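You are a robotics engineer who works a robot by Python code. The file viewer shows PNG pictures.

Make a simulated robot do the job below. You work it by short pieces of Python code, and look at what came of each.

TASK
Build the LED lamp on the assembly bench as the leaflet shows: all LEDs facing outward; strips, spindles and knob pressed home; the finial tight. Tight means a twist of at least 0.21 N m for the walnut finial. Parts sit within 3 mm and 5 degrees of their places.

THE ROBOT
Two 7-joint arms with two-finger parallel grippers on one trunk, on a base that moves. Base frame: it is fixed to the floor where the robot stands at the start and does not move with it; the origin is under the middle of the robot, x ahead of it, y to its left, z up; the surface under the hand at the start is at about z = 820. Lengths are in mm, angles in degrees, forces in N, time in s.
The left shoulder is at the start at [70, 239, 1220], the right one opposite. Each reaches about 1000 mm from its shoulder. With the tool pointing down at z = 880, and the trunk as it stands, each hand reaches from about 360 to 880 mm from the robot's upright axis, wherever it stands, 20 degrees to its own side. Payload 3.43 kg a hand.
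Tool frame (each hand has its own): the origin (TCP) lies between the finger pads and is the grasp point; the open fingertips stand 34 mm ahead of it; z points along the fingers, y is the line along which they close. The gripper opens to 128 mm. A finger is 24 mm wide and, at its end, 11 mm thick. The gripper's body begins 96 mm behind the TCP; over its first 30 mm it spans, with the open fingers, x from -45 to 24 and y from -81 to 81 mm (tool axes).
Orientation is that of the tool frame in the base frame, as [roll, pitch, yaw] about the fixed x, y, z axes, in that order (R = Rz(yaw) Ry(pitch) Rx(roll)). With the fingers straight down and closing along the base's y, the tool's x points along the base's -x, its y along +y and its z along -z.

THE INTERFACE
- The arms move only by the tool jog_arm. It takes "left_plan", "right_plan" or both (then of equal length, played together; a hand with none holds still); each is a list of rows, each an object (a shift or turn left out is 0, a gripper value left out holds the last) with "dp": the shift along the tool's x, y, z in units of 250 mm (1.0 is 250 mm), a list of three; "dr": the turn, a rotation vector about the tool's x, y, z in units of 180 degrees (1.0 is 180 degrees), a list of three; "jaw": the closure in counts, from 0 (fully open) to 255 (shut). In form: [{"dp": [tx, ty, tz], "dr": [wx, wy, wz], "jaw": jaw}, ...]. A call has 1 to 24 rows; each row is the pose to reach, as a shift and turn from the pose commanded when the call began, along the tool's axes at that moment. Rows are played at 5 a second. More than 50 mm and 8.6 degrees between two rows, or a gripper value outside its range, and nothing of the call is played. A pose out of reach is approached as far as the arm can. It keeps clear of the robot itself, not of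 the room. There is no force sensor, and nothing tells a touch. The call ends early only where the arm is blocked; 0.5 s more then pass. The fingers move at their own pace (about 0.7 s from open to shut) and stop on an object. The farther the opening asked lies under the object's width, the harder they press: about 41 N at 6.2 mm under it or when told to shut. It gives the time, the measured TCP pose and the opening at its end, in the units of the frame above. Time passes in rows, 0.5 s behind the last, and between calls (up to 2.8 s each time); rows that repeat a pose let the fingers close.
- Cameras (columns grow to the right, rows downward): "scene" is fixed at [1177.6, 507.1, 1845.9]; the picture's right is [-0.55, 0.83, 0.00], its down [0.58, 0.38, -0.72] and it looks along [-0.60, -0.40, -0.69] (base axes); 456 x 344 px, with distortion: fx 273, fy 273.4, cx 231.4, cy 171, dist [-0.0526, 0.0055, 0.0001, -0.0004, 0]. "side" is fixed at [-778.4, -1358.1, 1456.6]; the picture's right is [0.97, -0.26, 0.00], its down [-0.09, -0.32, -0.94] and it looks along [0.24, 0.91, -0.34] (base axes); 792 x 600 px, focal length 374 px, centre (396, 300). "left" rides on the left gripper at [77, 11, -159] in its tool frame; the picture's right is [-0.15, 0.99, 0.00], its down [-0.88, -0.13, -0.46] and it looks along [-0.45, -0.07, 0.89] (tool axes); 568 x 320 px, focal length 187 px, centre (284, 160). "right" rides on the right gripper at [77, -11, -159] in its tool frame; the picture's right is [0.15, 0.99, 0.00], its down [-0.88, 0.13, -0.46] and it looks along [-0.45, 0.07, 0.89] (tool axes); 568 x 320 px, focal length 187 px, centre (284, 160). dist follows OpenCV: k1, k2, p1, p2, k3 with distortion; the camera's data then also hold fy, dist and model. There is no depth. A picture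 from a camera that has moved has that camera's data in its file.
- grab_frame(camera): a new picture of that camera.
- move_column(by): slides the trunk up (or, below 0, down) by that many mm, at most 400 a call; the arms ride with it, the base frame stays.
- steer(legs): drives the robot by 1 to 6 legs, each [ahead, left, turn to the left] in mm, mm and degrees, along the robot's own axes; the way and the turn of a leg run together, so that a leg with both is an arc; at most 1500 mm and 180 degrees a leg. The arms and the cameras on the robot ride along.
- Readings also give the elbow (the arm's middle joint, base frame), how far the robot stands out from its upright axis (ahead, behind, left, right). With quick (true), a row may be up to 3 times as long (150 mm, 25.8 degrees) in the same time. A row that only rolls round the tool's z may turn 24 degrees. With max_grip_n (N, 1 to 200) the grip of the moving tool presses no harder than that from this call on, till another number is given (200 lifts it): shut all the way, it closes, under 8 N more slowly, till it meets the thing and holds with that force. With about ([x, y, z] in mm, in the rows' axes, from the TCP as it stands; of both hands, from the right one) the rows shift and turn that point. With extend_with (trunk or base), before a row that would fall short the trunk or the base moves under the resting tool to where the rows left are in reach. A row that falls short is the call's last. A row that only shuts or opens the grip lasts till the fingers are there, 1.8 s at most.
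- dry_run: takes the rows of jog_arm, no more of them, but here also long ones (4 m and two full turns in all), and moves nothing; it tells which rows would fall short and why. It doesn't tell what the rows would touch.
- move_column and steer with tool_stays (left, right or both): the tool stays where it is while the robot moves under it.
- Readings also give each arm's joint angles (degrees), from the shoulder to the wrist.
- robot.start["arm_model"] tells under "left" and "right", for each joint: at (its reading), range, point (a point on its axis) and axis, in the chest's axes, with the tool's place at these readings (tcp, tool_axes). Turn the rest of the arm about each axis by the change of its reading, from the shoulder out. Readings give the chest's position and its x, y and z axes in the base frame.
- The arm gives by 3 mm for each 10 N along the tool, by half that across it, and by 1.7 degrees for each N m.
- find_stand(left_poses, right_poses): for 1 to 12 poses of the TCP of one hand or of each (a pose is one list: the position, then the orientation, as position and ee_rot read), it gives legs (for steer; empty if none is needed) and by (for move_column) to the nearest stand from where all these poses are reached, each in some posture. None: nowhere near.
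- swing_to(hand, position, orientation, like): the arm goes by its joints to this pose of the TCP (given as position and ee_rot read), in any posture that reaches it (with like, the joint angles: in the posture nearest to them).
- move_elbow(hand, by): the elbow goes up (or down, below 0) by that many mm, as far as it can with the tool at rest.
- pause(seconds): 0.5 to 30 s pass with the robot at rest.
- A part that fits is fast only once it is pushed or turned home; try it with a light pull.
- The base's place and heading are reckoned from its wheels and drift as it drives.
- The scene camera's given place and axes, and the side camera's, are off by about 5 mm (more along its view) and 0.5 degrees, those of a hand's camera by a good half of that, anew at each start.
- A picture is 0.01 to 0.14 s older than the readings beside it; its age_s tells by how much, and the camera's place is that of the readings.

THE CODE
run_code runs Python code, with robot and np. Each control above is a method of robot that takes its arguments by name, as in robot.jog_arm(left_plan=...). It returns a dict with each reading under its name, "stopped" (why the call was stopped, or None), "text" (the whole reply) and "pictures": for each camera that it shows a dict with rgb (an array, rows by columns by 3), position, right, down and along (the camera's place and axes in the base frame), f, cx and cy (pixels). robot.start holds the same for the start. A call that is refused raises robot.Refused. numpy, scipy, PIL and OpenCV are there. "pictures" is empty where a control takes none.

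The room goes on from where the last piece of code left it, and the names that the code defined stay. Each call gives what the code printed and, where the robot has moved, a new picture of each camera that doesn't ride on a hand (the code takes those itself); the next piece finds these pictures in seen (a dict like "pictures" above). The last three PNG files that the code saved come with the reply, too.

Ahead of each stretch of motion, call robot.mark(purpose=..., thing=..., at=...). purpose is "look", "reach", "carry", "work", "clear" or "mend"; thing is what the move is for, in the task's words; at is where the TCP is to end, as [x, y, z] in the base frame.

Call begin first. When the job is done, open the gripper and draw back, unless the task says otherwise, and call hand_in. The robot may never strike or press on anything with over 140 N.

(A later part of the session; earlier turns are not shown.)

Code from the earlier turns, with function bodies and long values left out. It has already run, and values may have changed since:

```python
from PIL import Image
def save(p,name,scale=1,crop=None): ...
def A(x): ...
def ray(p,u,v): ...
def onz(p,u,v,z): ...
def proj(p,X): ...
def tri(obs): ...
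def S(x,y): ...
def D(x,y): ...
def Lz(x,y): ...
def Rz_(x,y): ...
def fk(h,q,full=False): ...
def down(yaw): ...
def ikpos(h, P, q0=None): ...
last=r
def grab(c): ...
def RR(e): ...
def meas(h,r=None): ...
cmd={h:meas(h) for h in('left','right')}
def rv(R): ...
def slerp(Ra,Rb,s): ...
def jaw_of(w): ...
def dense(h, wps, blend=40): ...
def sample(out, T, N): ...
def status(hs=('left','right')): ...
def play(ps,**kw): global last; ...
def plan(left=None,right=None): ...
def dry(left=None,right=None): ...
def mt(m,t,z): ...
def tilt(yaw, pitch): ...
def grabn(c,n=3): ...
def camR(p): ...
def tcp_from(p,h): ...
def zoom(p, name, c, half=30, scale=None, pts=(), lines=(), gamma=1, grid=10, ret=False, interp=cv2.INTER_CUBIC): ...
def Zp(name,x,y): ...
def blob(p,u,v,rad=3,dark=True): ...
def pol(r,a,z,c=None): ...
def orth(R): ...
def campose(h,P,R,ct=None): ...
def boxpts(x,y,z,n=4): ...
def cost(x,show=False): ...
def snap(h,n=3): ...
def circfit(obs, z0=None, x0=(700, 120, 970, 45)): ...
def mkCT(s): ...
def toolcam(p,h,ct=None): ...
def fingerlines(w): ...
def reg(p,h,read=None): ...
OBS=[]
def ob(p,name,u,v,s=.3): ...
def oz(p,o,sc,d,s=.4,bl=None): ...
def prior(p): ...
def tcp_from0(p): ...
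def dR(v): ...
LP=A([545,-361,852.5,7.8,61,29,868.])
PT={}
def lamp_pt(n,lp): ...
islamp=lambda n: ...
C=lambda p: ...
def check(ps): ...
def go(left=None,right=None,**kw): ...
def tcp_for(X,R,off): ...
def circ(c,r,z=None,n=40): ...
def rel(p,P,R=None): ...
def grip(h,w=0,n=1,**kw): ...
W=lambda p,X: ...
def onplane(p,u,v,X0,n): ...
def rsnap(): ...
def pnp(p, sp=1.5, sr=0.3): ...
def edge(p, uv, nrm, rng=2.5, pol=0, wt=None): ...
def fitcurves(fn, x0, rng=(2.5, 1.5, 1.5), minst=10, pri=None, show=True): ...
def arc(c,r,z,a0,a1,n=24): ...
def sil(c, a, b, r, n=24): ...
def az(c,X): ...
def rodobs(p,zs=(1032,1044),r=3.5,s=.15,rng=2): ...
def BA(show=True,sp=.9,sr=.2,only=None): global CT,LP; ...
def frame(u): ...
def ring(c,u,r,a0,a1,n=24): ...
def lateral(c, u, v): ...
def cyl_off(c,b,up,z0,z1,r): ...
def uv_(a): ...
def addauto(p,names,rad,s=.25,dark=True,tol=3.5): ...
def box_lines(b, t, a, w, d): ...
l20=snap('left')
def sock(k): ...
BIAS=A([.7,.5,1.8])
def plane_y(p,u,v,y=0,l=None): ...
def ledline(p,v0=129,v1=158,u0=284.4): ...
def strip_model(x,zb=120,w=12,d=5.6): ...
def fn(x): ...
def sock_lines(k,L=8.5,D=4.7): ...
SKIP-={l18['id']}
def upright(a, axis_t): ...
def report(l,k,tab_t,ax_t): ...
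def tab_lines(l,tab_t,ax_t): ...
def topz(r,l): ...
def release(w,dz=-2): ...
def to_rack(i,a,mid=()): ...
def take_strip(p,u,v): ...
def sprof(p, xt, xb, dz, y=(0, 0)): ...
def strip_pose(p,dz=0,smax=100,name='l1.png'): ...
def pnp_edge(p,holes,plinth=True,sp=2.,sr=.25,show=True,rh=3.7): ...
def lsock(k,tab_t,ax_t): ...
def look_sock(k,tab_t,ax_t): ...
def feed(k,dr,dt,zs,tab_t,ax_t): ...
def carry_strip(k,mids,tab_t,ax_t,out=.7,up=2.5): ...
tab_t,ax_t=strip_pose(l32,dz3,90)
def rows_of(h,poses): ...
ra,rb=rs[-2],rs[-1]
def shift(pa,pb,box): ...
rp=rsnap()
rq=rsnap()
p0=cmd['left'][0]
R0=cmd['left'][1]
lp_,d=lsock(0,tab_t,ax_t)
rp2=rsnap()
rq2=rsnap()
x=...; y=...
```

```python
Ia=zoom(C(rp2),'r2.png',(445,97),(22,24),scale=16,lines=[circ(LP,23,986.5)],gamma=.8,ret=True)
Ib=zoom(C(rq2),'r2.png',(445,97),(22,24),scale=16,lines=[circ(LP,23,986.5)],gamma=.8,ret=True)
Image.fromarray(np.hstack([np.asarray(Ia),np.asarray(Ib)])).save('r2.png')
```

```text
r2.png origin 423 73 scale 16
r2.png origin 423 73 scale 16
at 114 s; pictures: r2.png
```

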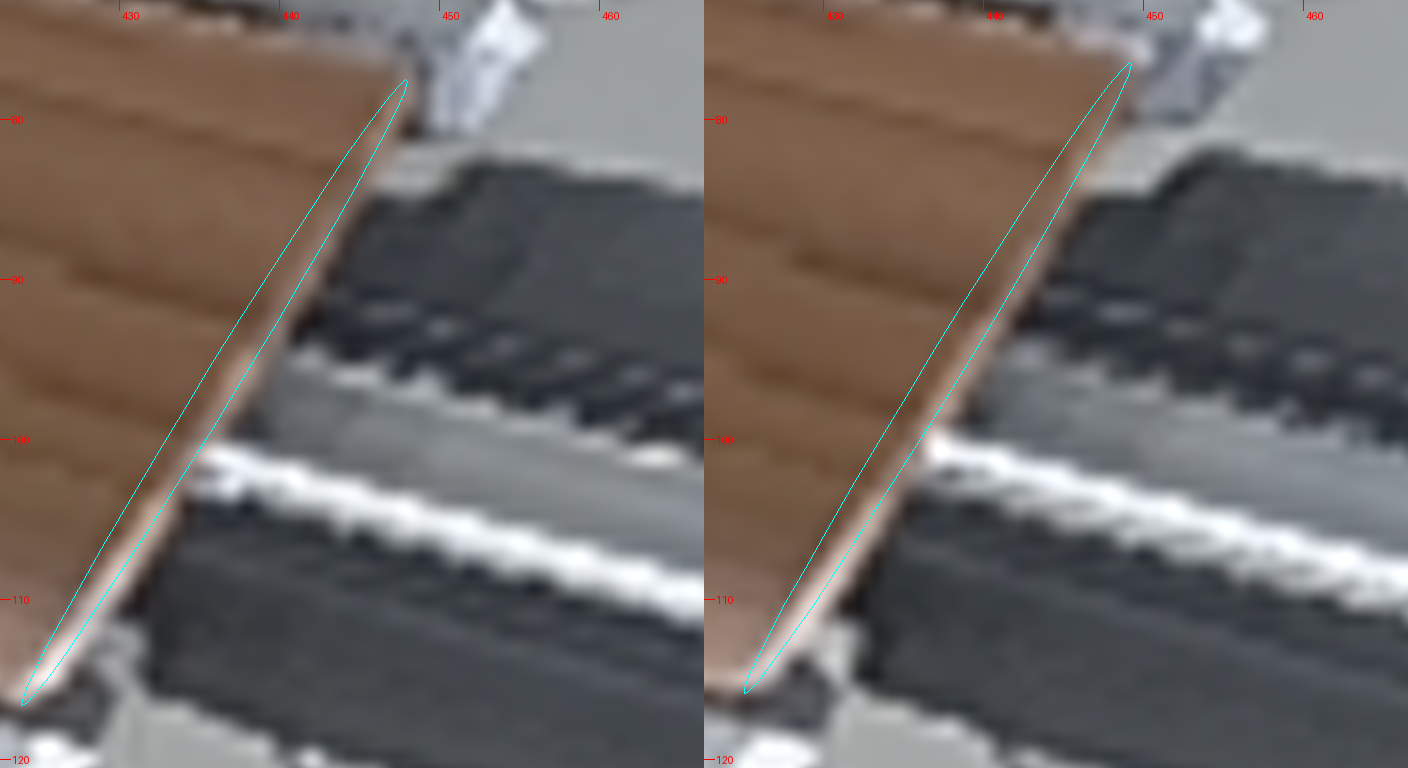

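```python
PT['st4']=A([807.4,154.8,959.5]);PT['st5']=A([820.4,197.9,959.5]);PT['st6']=A([832.5,240.9,959.5])
l36=to_rack(3,38,[dict(p=mt(705,30,1085),R=down(140),b=60),dict(p=mt(700,210,1085),R=down(60),b=60)])
r36=rsnap();pnp(r36);SKIP.add(r36['id'])
zoom(C(r36),'r.png',(400,85),(75,45),scale=9,lines=[[pol(28.9,a_,868,LP),pol(28.9,a_,994,LP)] for a_ in(98,-22)])
```

```text
left [ 576.8 -339.9  984.6] [-179.8   -0.3   38.1] w 20.7 err [-0.79 -1.1  -2.22] [0.18 0.09 0.08] q [  70.8   18.5  -77.9   95.  -107.9   97.2  146.9] elb [ 652.8  -10.1 1191.4]
left [ 799.7  157.1 1006.1] [179.7  -0.1 163.4] w 26.0 err [-0.74 -0.51 -1.2 ] [0.32 0.01 0.2 ] q [  73.1   80.9  -83.2  102.2  -95.    81.  -139.8] elb [ 584.5  419.7 1300.5]
T1 [-0.8 -0.2] T2 [-0.8 -0.3] T3 [-0.8 -0.2] 
T [-0.8 -0.3] 
washer [ 1. -1.] 
pnp left [ 0.35  0.44  2.36 -0.16 -0.02  0.01] res [[0.1, 0.0], [0.1, -0.1], [-0.0, -0.1], [-0.1, 0.1], [-1.2, 0.3]]
l.png origin 256 102 scale 17
H3 [-0.4  0.2] H4 [-0.2 -0. ] H5 [-0.2 -0. ] 
pnp right [-0.38 -0.17  0.47  0.04 -0.01  0.03] res [[0.0, -0.0], [-0.0, 0.0], [0.0, 0.0]]
r.png origin 325 40 scale 9
at 123 s; pictures: scene, side, l.png, r.png
```

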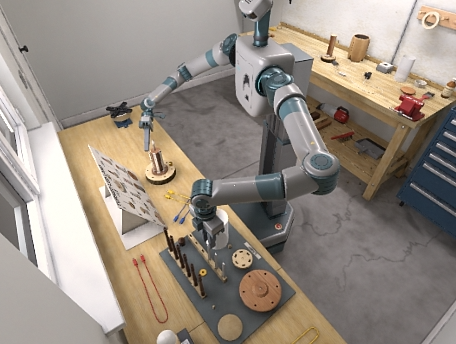

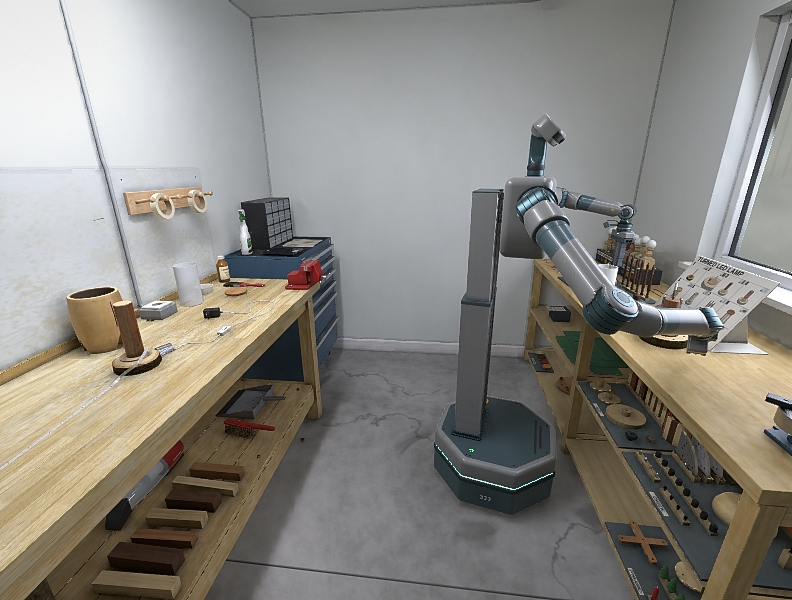

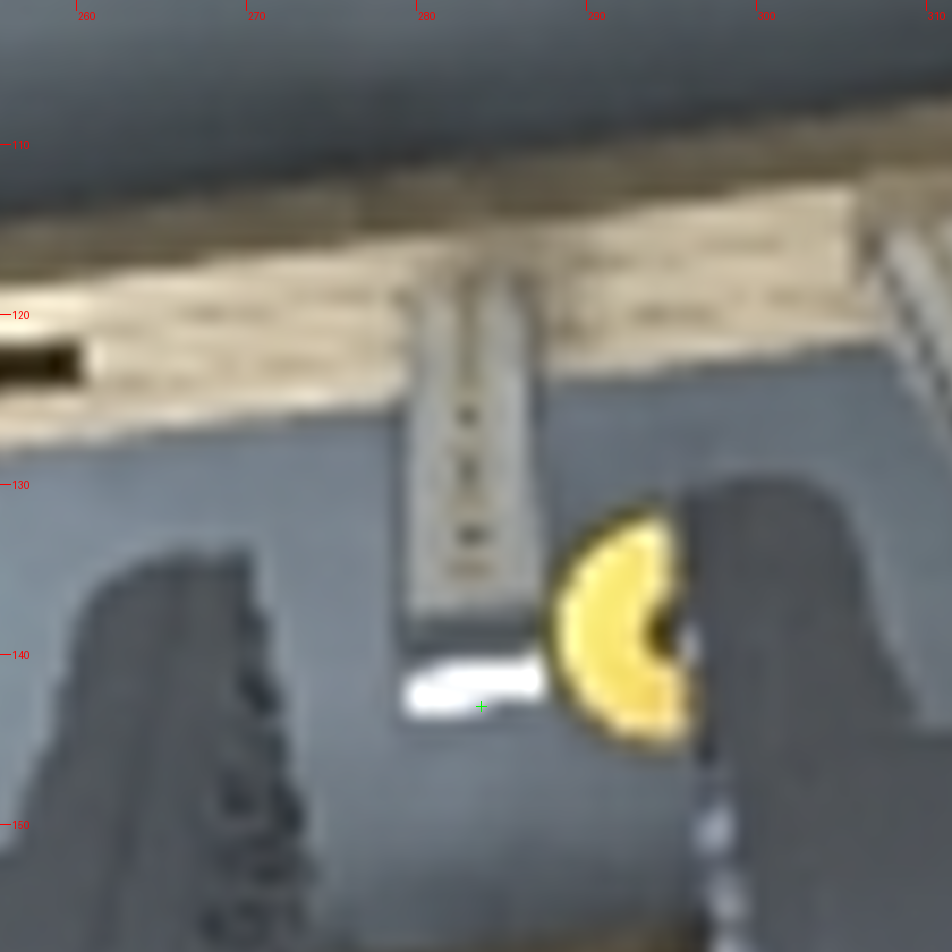

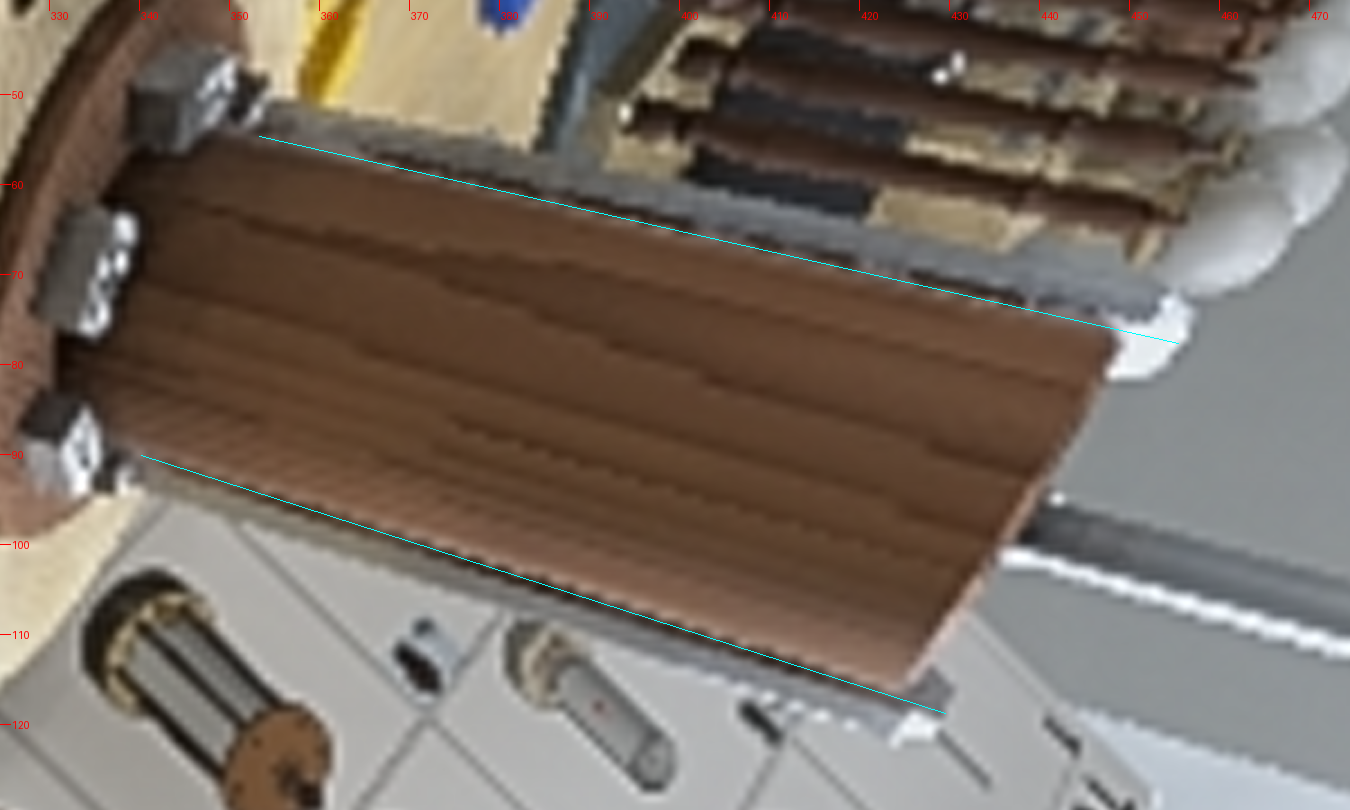

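```python
OBS[:]=[o for o in OBS if not(o[0]==l36['id'] and o[1]=='washer')];pnp(l36)
l37=take_strip(l36,283.5,141.9);dz4=l37['T'][0][2]-l20['T'][0][2]
tab_t,ax_t=strip_pose(l37,dz4,90)
def settle(t=1.):
    global last
    last=robot.pause(seconds=t);status(['left'])
if abs(tab_t[0]+8)<4.5:
    l38,r38=carry_strip(4,[dict(p=mt(715,250,1040),R=down(-8),b=50),dict(p=pol(88,150,1040,LP),R=down(25),b=45),dict(p=pol(85,-135,1040,LP),R=down(70),b=40)],tab_t,ax_t)
    settle();l39,r39=look_sock(4,tab_t,ax_t)
    strip_pose(l39,dz4,100,'l2.png')
```

```text
pnp left [ 0.56  0.72  0.17  0.05 -0.09  0.01] res [[-0.0, -0.0], [0.1, 0.0], [-0.0, -0.0], [-0.0, 0.1]]
top [805.27 155.86 959.5 ]
left [796.7 157.1 954.7] [-179.9   -0.5  162.9] w 26.0 err [-0.11 -0.56  0.45] [ 0.32  0.44 -0.19] q [  68.    79.4  -85.1  100.4  -96.8   74.4 -140.1] elb [ 594.4  407.5 1286.3]
left [797.4 157.4 953.7] [180.   -0.1 162.9] w 10.9 err [ 0.59 -0.26 -0.55] [ 0.29  0.02 -0.19] q [  67.9   79.6  -85.1  100.6  -97.2   74.1 -139.9] elb [ 590.3  409.4 1287.5]
T1 [0.1 0.1] T2 [0.1 0.2] T3 [0.2 0.3] 
T [0.3 0.1] 
pnp left [ 0.1   0.23 -0.38 -0.05 -0.01  0.07] res [[0.0, -0.0], [-0.0, 0.0], [0.0, -0.1], [-0.1, 0.1]]
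z 953.6766193532452
corr 0.82 top x -7.44 bottom x -10.35; led y -0.11 [(np.float64(0.66), np.float64(-6.5), np.float64(-12.0))]
l1.png origin 268 121 scale 20
left [ 553.1 -399.4  993.8] [180.   -1.2 -82.2] w 10.9 err [-1.91 -1.32 -3.94] [ 0.13  0.02 -0.22] q [  75.2   11.4  -82.6   87.8 -105.5   92.5   28. ] elb [ 636.5  -63.  1221.7]
H3 [-0.  -0.1] H4 [-0.1 -0.1] H5 [0. 0.] H0 [0. 0.] 
pnp left [-0.01  0.01  0.22 -0.01  0.02 -0.09] res [[-0.0, 0.0], [0.1, 0.0], [-0.1, -0.0], [0.0, -0.0]]
pnp_edge [-0.17 -0.07  0.04  0.01 -0.08 -0.13  3.49] rms 0.11
tab-slot radial 0.96 tangential -0.26 z 2.84 | lean out 0.05 side -0.05 | yaw -0.26
H3 [ 0.6 -0.3] H4 [ 0.6 -0.3] H5 [ 0.5 -0.4] 
pnp right [-0.42 -0.84 -0.21 -0.04  0.02 -0.06] res [[0.0, -0.0], [-0.0, 0.0], [-0.0, 0.0]]
r1.png origin 315 77 scale 24
l.png origin 243 99 scale 12
left [ 553.2 -399.4  993.7] [180.   -1.1 -82.2] w 10.9 err [-1.81 -1.32 -4.04] [ 0.23  0.03 -0.22] q [  75.2   11.5  -82.6   87.7 -105.5   92.5   28. ] elb [ 636.5  -63.  1221.7]
H3 [-0.  -0.3] H4 [-0.2 -0.2] H5 [ 0.  -0.3] H0 [ 0.  -0.2] 
pnp left [-0.11  0.27  0.45  0.01 -0.02 -0.05] res [[-0.0, -0.0], [0.1, -0.0], [-0.1, 0.1], [-0.0, -0.0]]
pnp_edge [-0.3   0.3   0.13 -0.   -0.11 -0.08  3.45] rms 0.11
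tab-slot radial 0.47 tangential -0.24 z 2.85 | lean out 0.08 side -0.08 | yaw -0.19
H3 [ 0.6 -0.3] H4 [ 0.6 -0.3] H5 [ 0.5 -0.4] 
pnp right [-0.43 -0.84 -0.16 -0.04  0.02 -0.06] res [[0.0, -0.0], [-0.0, 0.0], [-0.0, 0.0]]
r1.png origin 315 77 scale 24
l.png origin 243 99 scale 12
corr 0.89 top x -7.43 bottom x -10.46; led y -0.18 [(np.float64(0.68), np.float64(-8.0), np.float64(-8.5))]
l2.png origin 268 121 scale 20
at 134 s; pictures: scene, side, r1.png, l.png, l2.png
```

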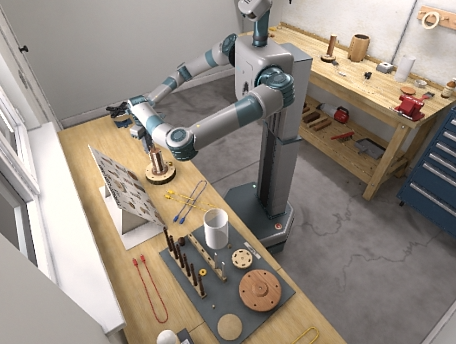

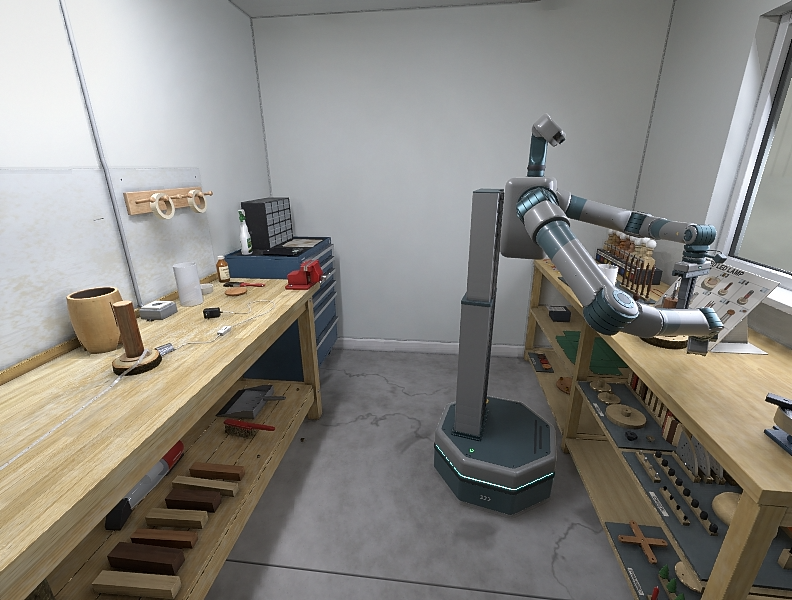

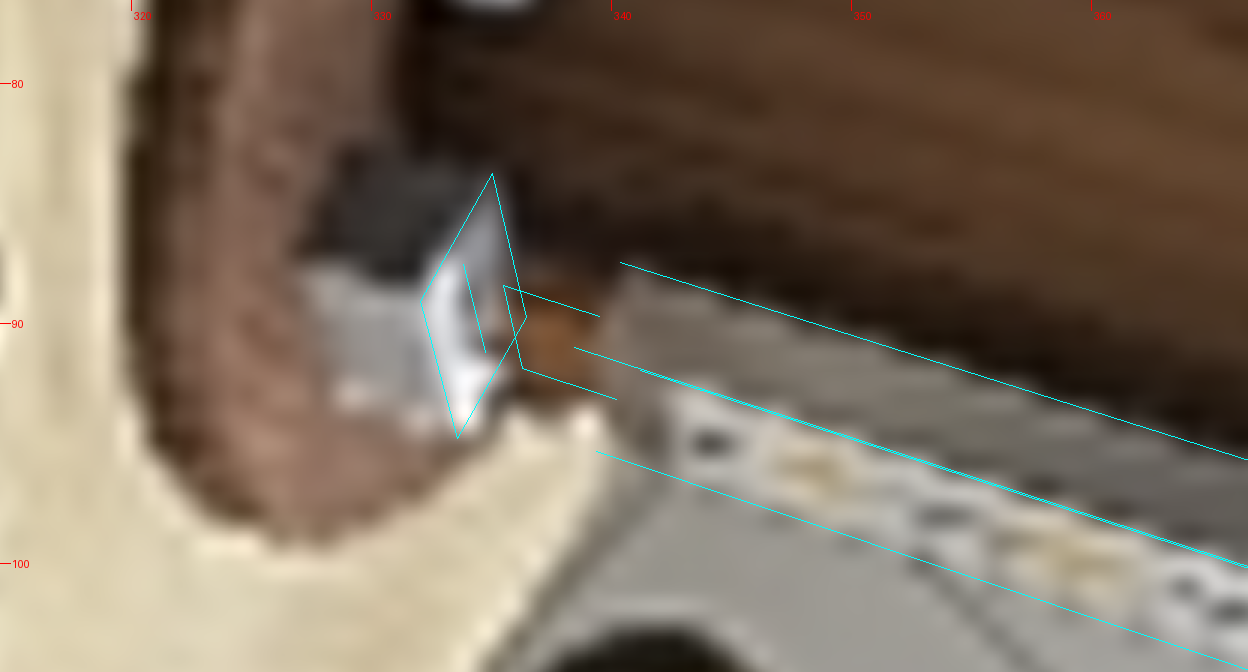

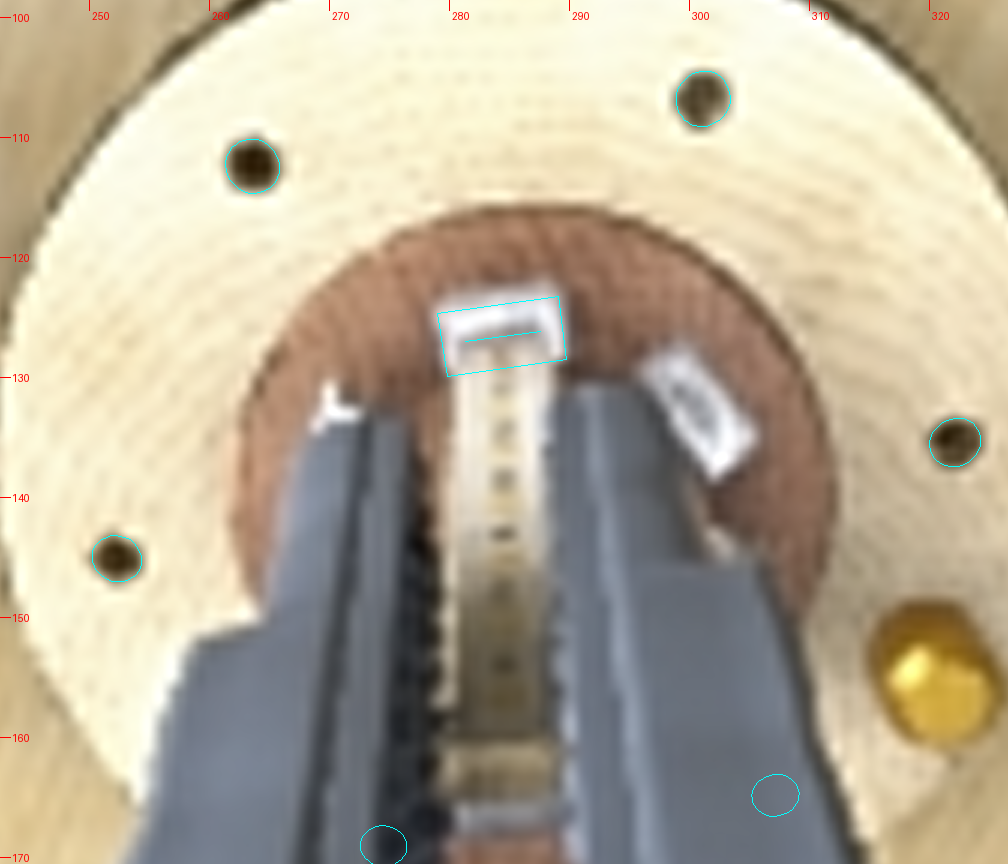

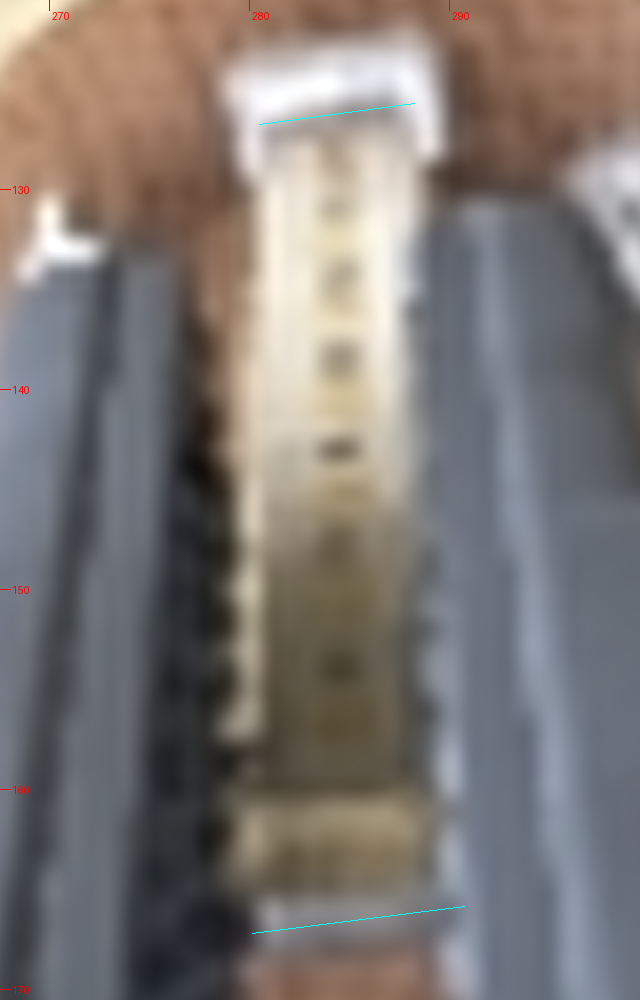

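```python
def ez(): return last['left_position'][2]-cmd['left'][0][2]
def press_pull(remain,look,over=9.,pull=2.):
    e0=ez();p0=cmd['left'][0];R0=cmd['left'][1];T=remain+over
    play({'left':[(p0-[0,0,dz],R0,255) for dz in np.linspace(0,T,6)[1:]]});z1=last['left_position'][2];e1=ez();look()
    p0=cmd['left'][0];U=e1-e0+pull-.3
    play({'left':[(p0+[0,0,dz],R0,255) for dz in(U*.5,U*.85,U)]})
    print('pressed %.0f N; rose %.1f mm under the pull; pull %.0f N'%((e1-e0)*3.3,last['left_position'][2]-z1,(e0-ez())*3.3))
def feed(k,dr,dt,zs,tab_t,ax_t):
    Sx,a=sock(k);p0=cmd['left'][0]-uv_(a)*dr-uv_(a+90)*dt;R0=cmd['left'][1]
    play({'left':[(p0-[0,0,dz],R0,255) for dz in zs]})
    l,d=lsock(k,tab_t,ax_t)
    if d[2]>-1.8: print('NOT IN');return look_sock(k,tab_t,ax_t)[0],False
    robot.mark(purpose='work',thing='LED strip',at=list(cmd['left'][0]-[0,0,4]))
    press_pull(7.6+d[2],lambda:lsock(k,tab_t,ax_t))
    l,r_=look_sock(k,tab_t,ax_t);return l,True
robot.mark(purpose='work',thing='LED strip',at=list(cmd['left'][0]-[0,0,10]))
l40,ok=feed(4,.5,-.15,[.5,1.5,3,4.7,6.3],tab_t,ax_t)
```

```text
left [ 554.  -398.8  990.7] [179.9  -1.1 -82.1] w 10.9 err [-1.09 -1.24 -0.74] [ 0.22  0.13 -0.12] q [  74.8   11.4  -82.8   87.3 -105.8   92.2   27.8] elb [ 633.5  -63.4 1216.7]
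H3 [ 0.1 -0.1] H4 [-0.1 -0.2] H5 [ 0.1 -0. ] H0 [-0.   0.2] 
pnp left [ 0.08  0.28 -0.35 -0.04  0.04 -0.1 ] res [[0.0, -0.0], [0.1, 0.1], [-0.1, 0.0], [0.0, -0.1]]
pnp_edge [ 0.09  0.26 -0.57 -0.04  0.01 -0.07  3.51] rms 0.14
tab-slot radial 0.26 tangential 0.13 z -2.85 | lean out 0.10 side 0.09 | yaw -0.12
left [ 553.  -399.3  985.4] [-180.    -0.9  -82.1] w 10.9 err [-2.09 -1.74  7.7 ] [ 0.43  0.06 -0.12] q [  74.5   11.2  -83.1   86.6 -106.    91.8   27.3] elb [ 634.7  -65.2 1214.5]
H3 [-0.4 -0.8] H4 [-0.3 -0.5] H5 [ 0.2 -0.6] H0 [ 0.4 -0.8] 
pnp left [-0.11  0.1   2.99  0.05 -0.03 -0.07] res [[0.1, 0.0], [0.1, -0.0], [-0.1, 0.0], [-0.1, 0.1]]
pnp_edge [-0.22 -0.03  3.32  0.03 -0.11 -0.13  3.43] rms 0.11
tab-slot radial 0.03 tangential -0.17 z -7.04 | lean out 0.26 side -0.11 | yaw -0.20
left [ 553.2 -399.1  985.4] [179.9  -0.9 -82.1] w 10.9 err [-1.89 -1.54 -2.44] [ 0.41  0.16 -0.12] q [  74.5   11.4  -83.    87.1 -106.    91.9   27.5] elb [ 634.8  -65.4 1212.4]
pressed 28 N; rose 0.0 mm under the pull; pull 6 N
H3 [-0.  -0.1] H4 [-0.2 -0.1] H5 [ 0. -0.] H0 [ 0.1 -0. ] 
pnp left [-0.11 -0.01  0.43 -0.01 -0.03 -0.07] res [[-0.0, -0.0], [0.1, 0.0], [-0.0, 0.0], [-0.1, -0.0]]
pnp_edge [-0.21 -0.08  0.17  0.   -0.11 -0.12  3.4 ] rms 0.12
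tab-slot radial 0.08 tangential -0.20 z -6.81 | lean out 0.22 side -0.04 | yaw -0.19
H3 [ 0.4 -0.3] H4 [ 0.3 -0.2] H5 [ 0.3 -0.2] 
pnp right [ 0.09 -0.21 -0.31 -0.05 -0.03 -0.06] res [[-0.0, 0.0], [0.0, -0.0], [-0.0, 0.0]]
r1.png origin 315 78 scale 24
l.png origin 243 99 scale 12
at 137 s; pictures: scene, side, r1.png, l.png
```

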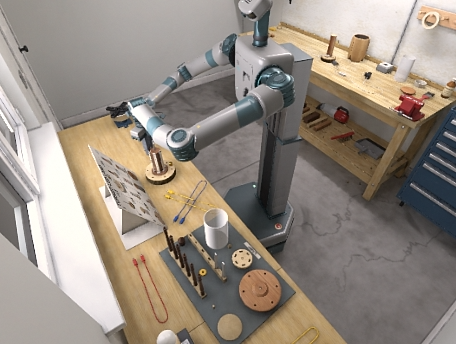

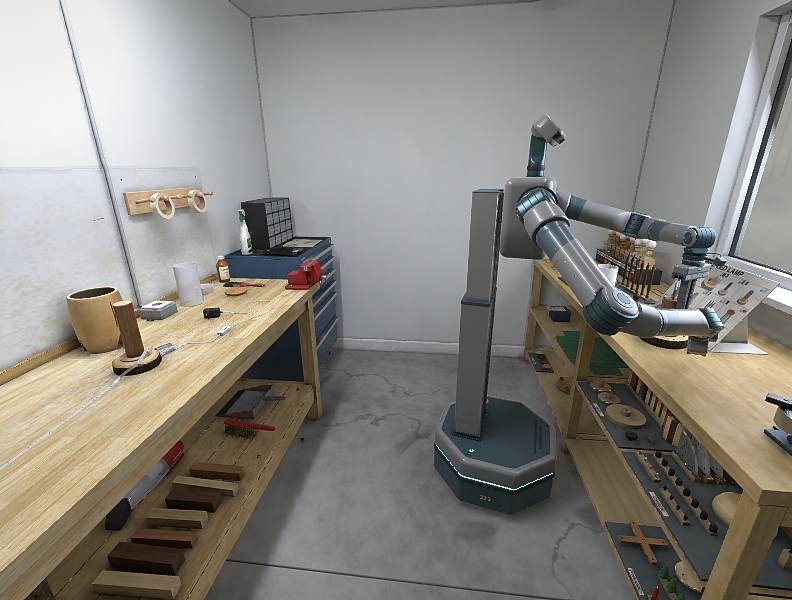

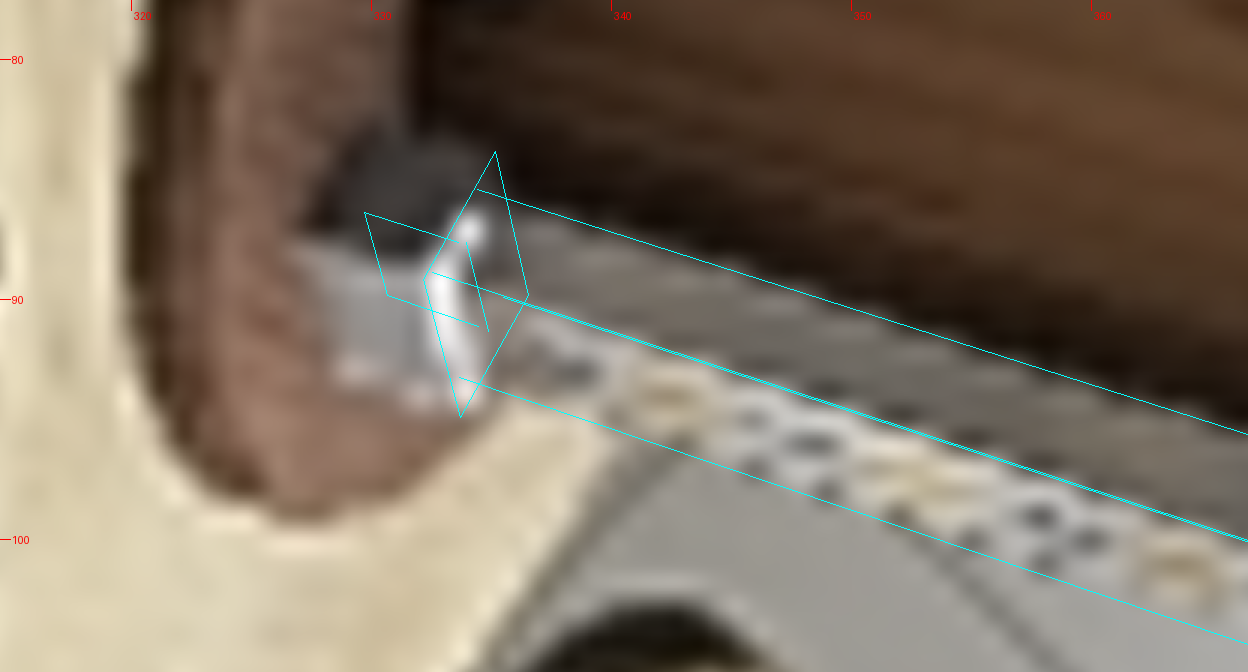

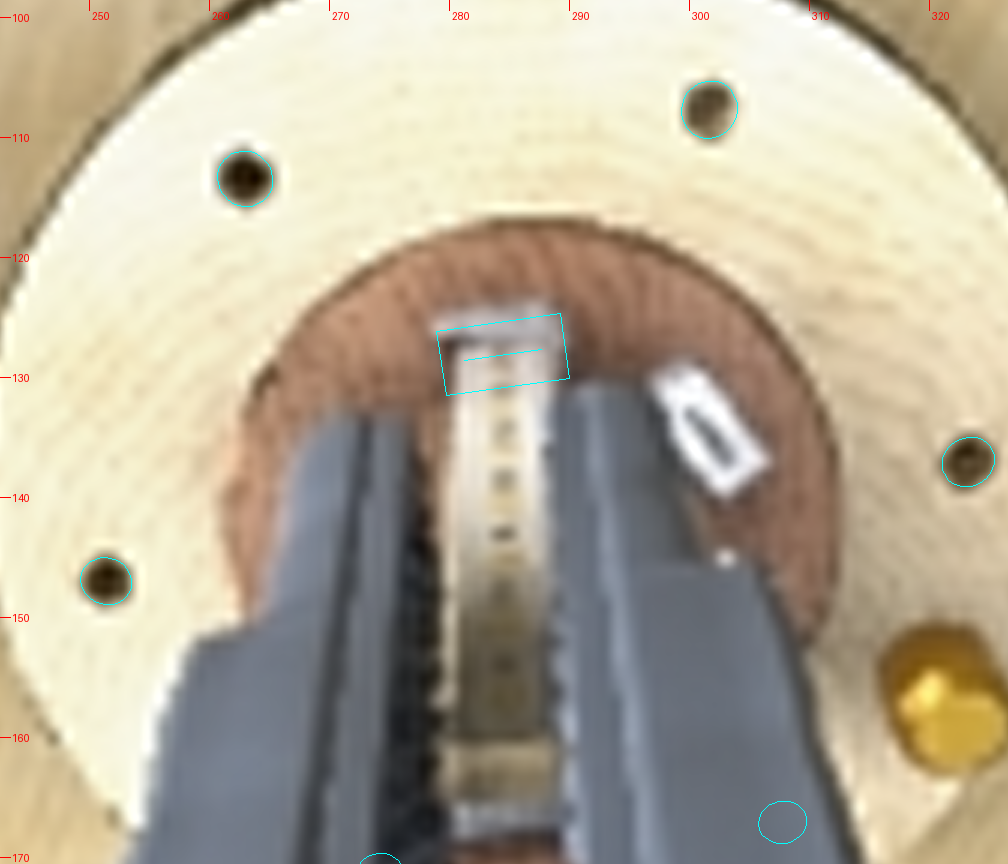

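```python
z1=last['left_position'][2]
play({'left':[(cmd['left'][0]+[0,0,2.3],cmd['left'][1],255)]})
l41,d=lsock(4,tab_t,ax_t);print('rose',last['left_position'][2]-z1)
def feed(k,dr,dt,zs,tab_t,ax_t,h=None):
    Sx,a=sock(k);zc=cmd['left'][0][2];p0=cmd['left'][0]-uv_(a)*dr-uv_(a+90)*dt;R0=cmd['left'][1]
    play({'left':[(p0-[0,0,dz],R0,255) for dz in zs]})
    l,d=lsock(k,tab_t,ax_t)
    if d[2]>-1.8: print('NOT IN');return look_sock(k,tab_t,ax_t)[0],False
    robot.mark(purpose='work',thing='LED strip',at=list(cmd['left'][0]-[0,0,4]))
    p0=cmd['left'][0];off=p0[2]-d[2] if h is None else (p0[2]-d[2]+zc-h)/2   # commanded z at which the tab's end is level with the slot
    play({'left':[(A([p0[0],p0[1],z]),R0,255) for z in np.linspace(p0[2],off-7.4-9,6)[1:]]});z1=last['left_position'][2]
    l,d=lsock(k,tab_t,ax_t);p0=cmd['left'][0];U=off+d[2]+2.3-p0[2]
    play({'left':[(p0+[0,0,dz],R0,255) for dz in(U*.5,U*.85,U)]});print('rose',last['left_position'][2]-z1)
    l,r_=look_sock(k,tab_t,ax_t);return l,True
```

```text
left [ 553.2 -399.   985.4] [180.  -1. -82.] w 10.9 err [-1.89 -1.44 -4.74] [ 0.33  0.05 -0.02] q [  74.5   11.5  -83.    87.4 -106.    91.8   27.7] elb [ 635.   -60.2 1214.4]
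H3 [-0.1 -0.2] H4 [-0.3 -0.4] H5 [-0.3 -0.2] H0 [-0.2 -0.1] 
pnp left [-0.37  0.45 -0.36  0.01  0.01 -0.06] res [[-0.1, -0.1], [0.1, 0.1], [-0.0, -0.0], [-0.0, -0.0]]
pnp_edge [-0.43  0.43 -0.89  0.01 -0.06 -0.1   3.5 ] rms 0.09
tab-slot radial 0.18 tangential -0.16 z -6.73 | lean out 0.16 side -0.03 | yaw -0.18
rose 0.0
at 138 s; pictures: scene, side
```

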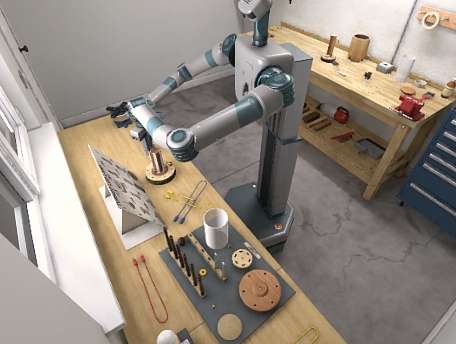

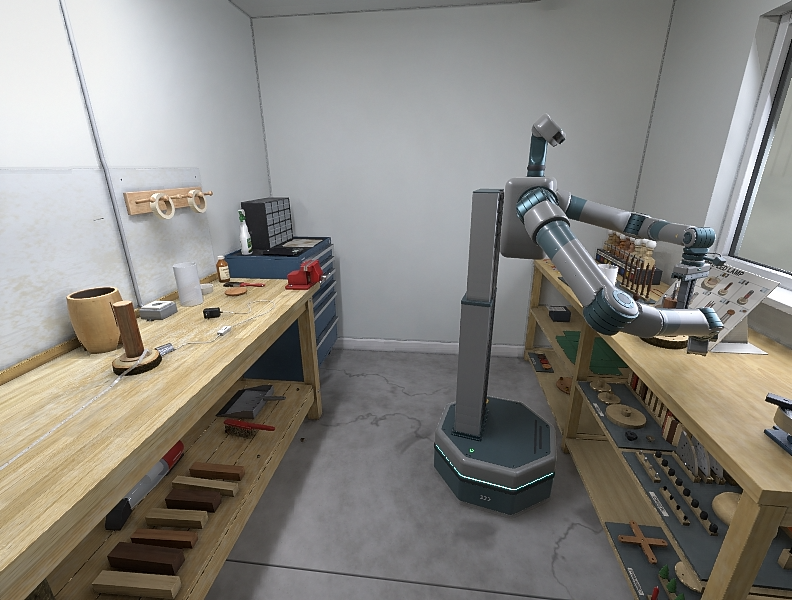

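```python
l=to_rack(4,-82,[dict(p=mt(640,-20,1105),R=down(52),b=60)])
```

```text
left [ 555.4 -397.5  985.9] [179.9  -1.  -82.1] w 20.7 err [ 0.31  0.06 -2.24] [ 0.31  0.14 -0.12] q [  74.5   11.5  -83.    87.2 -105.9   91.9   27.6] elb [ 635.   -60.2 1214.4]
left [ 811.1  197.7 1006.5] [179.8   0.  163. ] w 25.7 err [-2.34 -3.01 -0.8 ] [ 0.19 -0.06 -0.2 ] q [  65.3   83.8  -74.9   99.1  -94.3   81.  -146.5] elb [ 573.3  439.2 1298.3]
T1 [-1.  -0.2] T2 [-0.9 -0.4] T3 [-0.9 -0.4] 
T [-0.8 -0.5] 
washer [-2.3  0.1] 
pnp left [ 0.74  0.94 -1.47  0.21 -0.22 -0.01] res [[-0.0, -0.2], [-0.0, 0.2], [0.0, 0.1], [-0.1, -0.0], [1.2, -0.1]]
l.png origin 256 102 scale 17
at 144 s; pictures: scene, side, l.png
```

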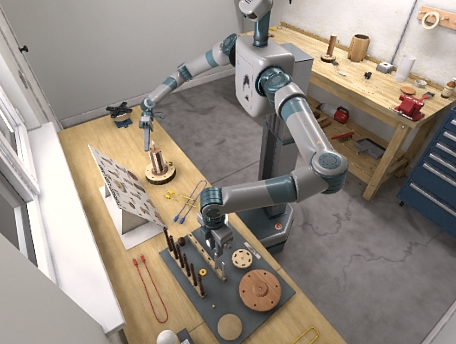

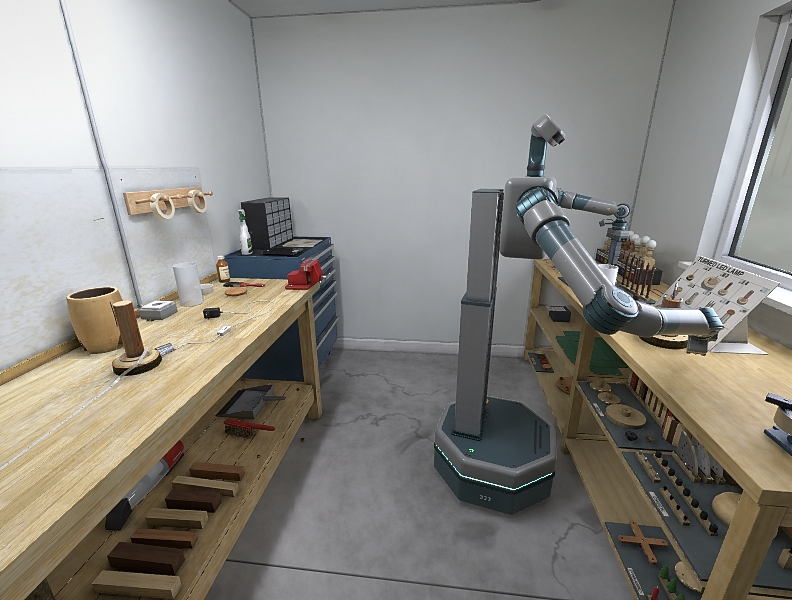

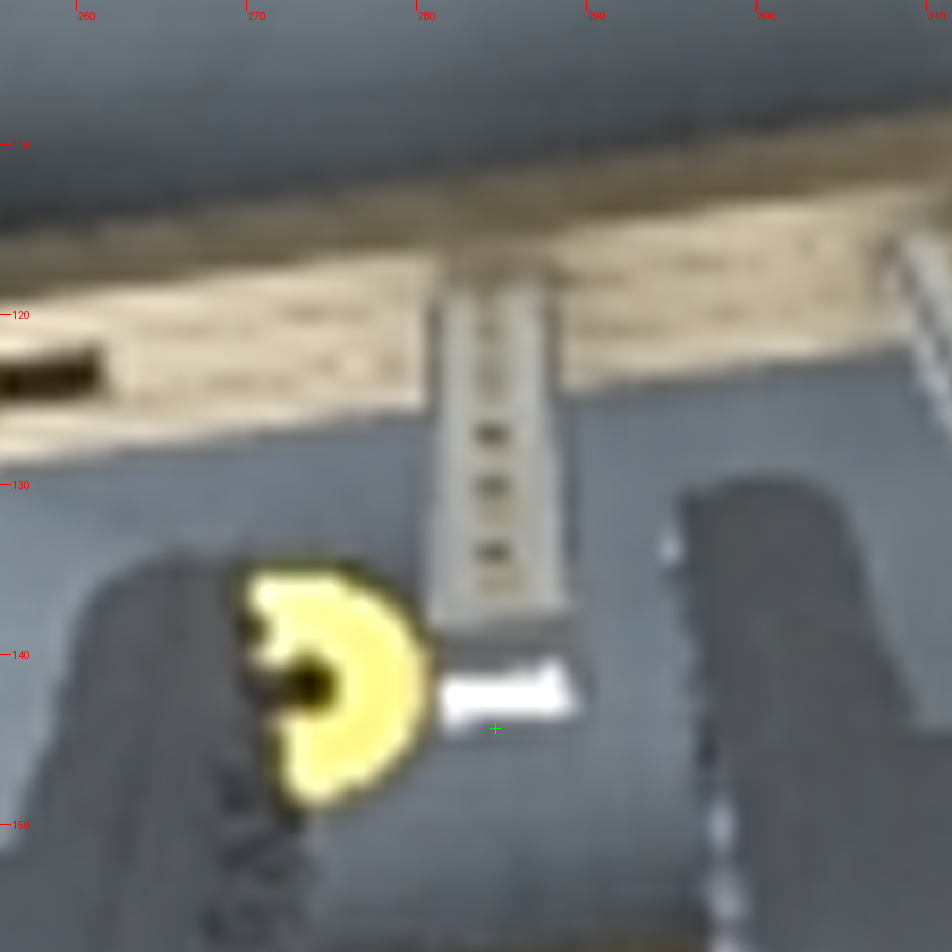

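```python
OBS[:]=[o for o in OBS if not(o[0]==l['id'] and o[1]=='washer')];pnp(l)
q=take_strip(l,*Zp('l.png',506,694)[1:]);dz=q['T'][0][2]-l20['T'][0][2];print(dz)
tab_t,ax_t=strip_pose(q,dz,90);print(tab_t,ax_t)
```

```text
pnp left [ 0.47  0.89  0.18  0.04 -0.13 -0.08] res [[0.1, -0.1], [0.1, 0.1], [0.0, -0.0], [-0.2, 0.0]]
top [818.64 199.17 959.5 ]
left [811.7 200.8 952.4] [179.8  -0.2 163.5] w 25.7 err [ 0.33 -1.49 -1.55] [0.42 0.04 0.07] q [  60.3   82.3  -77.2   96.9  -96.1   74.  -146.3] elb [ 575.   427.4 1290.2]
left [811.4 200.9 952.8] [179.9  -0.2 163.5] w 11.0 err [ 0.03 -1.39 -1.15] [0.32 0.07 0.07] q [  60.3   82.4  -77.1   96.9  -95.9   74.  -146.4] elb [ 575.   427.4 1290.2]
T1 [-0.1 -0. ] T2 [-0.3 -0.1] T3 [-0.5  0. ] 
T [-0.2  0. ] 
pnp left [ 0.08 -0.05  0.4   0.05 -0.12  0.11] res [[-0.0, -0.0], [0.0, 0.0], [0.0, -0.0], [-0.1, 0.0]]
z 954.3979379246052
-0.6697071257423204
corr 0.86 top x -7.47 bottom x -9.52; led y -0.28 [(np.float64(0.56), np.float64(-6.5), np.float64(-11.5))]
l1.png origin 268 121 scale 20
[ -9.63  -0.1  125.83] [ -2.05   0.   125.3 ]
at 146 s; pictures: scene, side, l1.png
```

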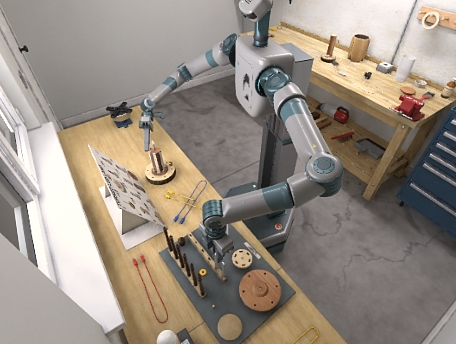

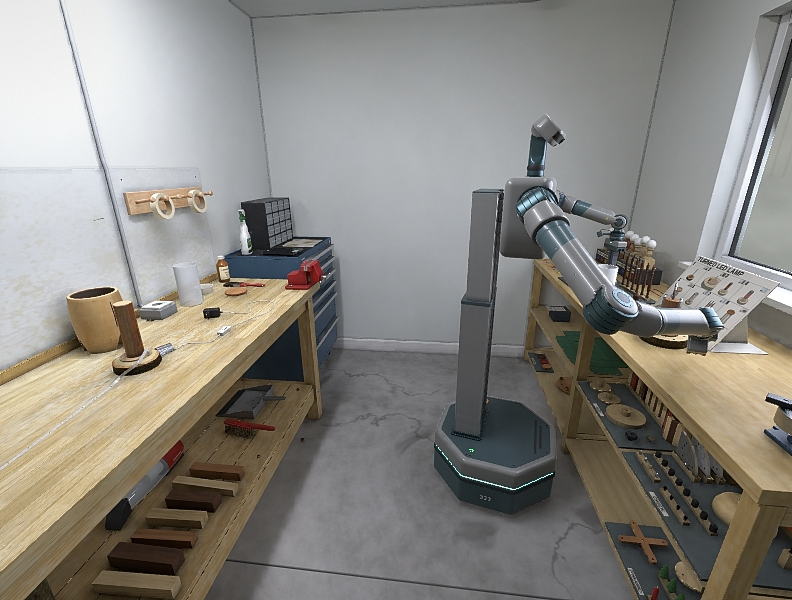

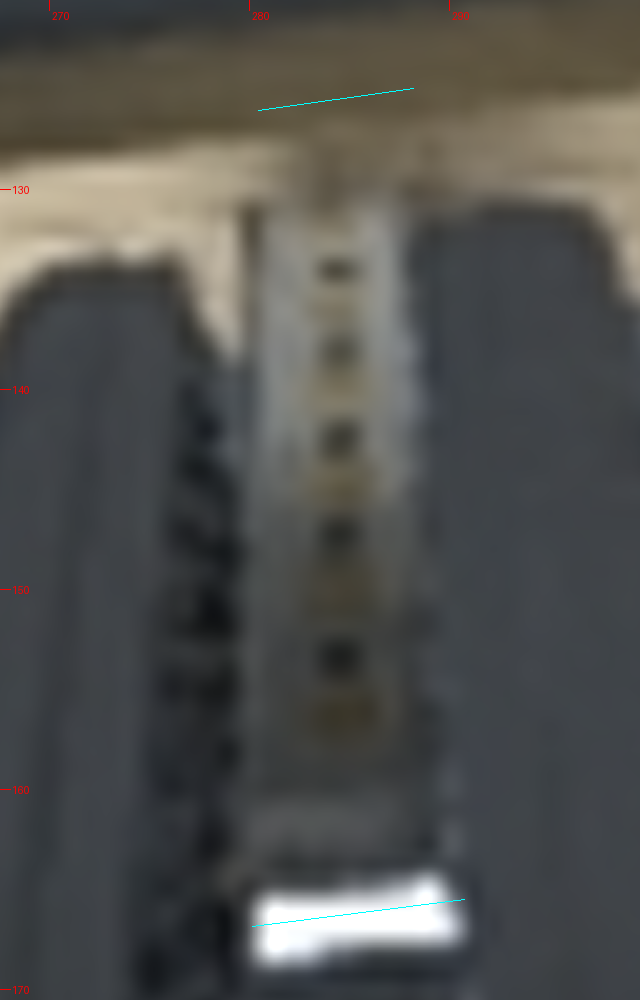

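```python
def carry_strip(k,mids,tab_t,ax_t,out=.7,up=2.5):
    Sx,a=sock(k);Rt=upright(a,ax_t);p0=cmd['left'][0]
    Pt=tcp_for(Sx+uv_(a)*out+[0,0,up],Rt,tab_t)+BIAS
    robot.mark(purpose='carry',thing='LED strip',at=list(Pt))
    go(left=[dict(p=p0+[0,0,32],v=18,b=6),dict(p=p0+[0,-4,62],b=20)]+mids+[dict(p=Pt+uv_(a)*20+[0,0,36],R=Rt,b=12),dict(p=Pt+uv_(a)*1.2+[0,0,18],v=16,b=6),dict(p=Pt,v=8)])
    settle()
    return look_sock(k,tab_t,ax_t)
l,r_=carry_strip(3,[dict(p=mt(715,250,1040),R=down(-8),b=60),dict(p=pol(92,155,1040,LP),R=down(22),b=35)],tab_t,ax_t)
```

```text
left [ 518.4 -384.6  995.7] [-180.    -1.1 -142.1] w 11.0 err [-2.24 -0.52 -2.69] [-0.1   0.13 -0.12] q [  73.6   11.5  -81.4   93.7 -105.6   95.1  -26.7] elb [ 632.2  -59.2 1209. ]
left [ 518.4 -384.5  995.7] [-180.    -1.1 -142.1] w 11.0 err [-2.24 -0.42 -2.69] [-0.1   0.13 -0.12] q [  73.6   11.6  -81.4   93.7 -105.5   95.1  -26.7] elb [ 633.9  -63.2 1207. ]
H2 [-0.5 -0.4] H3 [-0.6 -0.2] H4 [-0.6 -0.2] H5 [-0.5 -0.2] 
pnp left [-0.09  0.67  0.22  0.11  0.   -0.08] res [[-0.0, 0.1], [-0.0, -0.1], [0.0, -0.0], [0.0, 0.0]]
pnp_edge [-0.16  0.74 -0.01  0.09 -0.02 -0.15  3.49] rms 0.09
tab-slot radial 0.75 tangential -1.31 z 3.12 | lean out -0.00 side 0.07 | yaw -0.22
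H3 [ 0.8 -0. ] H4 [0.7 0.1] H5 [ 0.7 -0.3] 
pnp right [-0.8  -0.49 -0.51 -0.07  0.02 -0.18] res [[-0.0, -0.0], [0.0, -0.1], [-0.1, 0.2]]
r1.png origin 318 58 scale 24
l.png origin 243 99 scale 12
at 153 s; pictures: scene, side, r1.png, l.png
```

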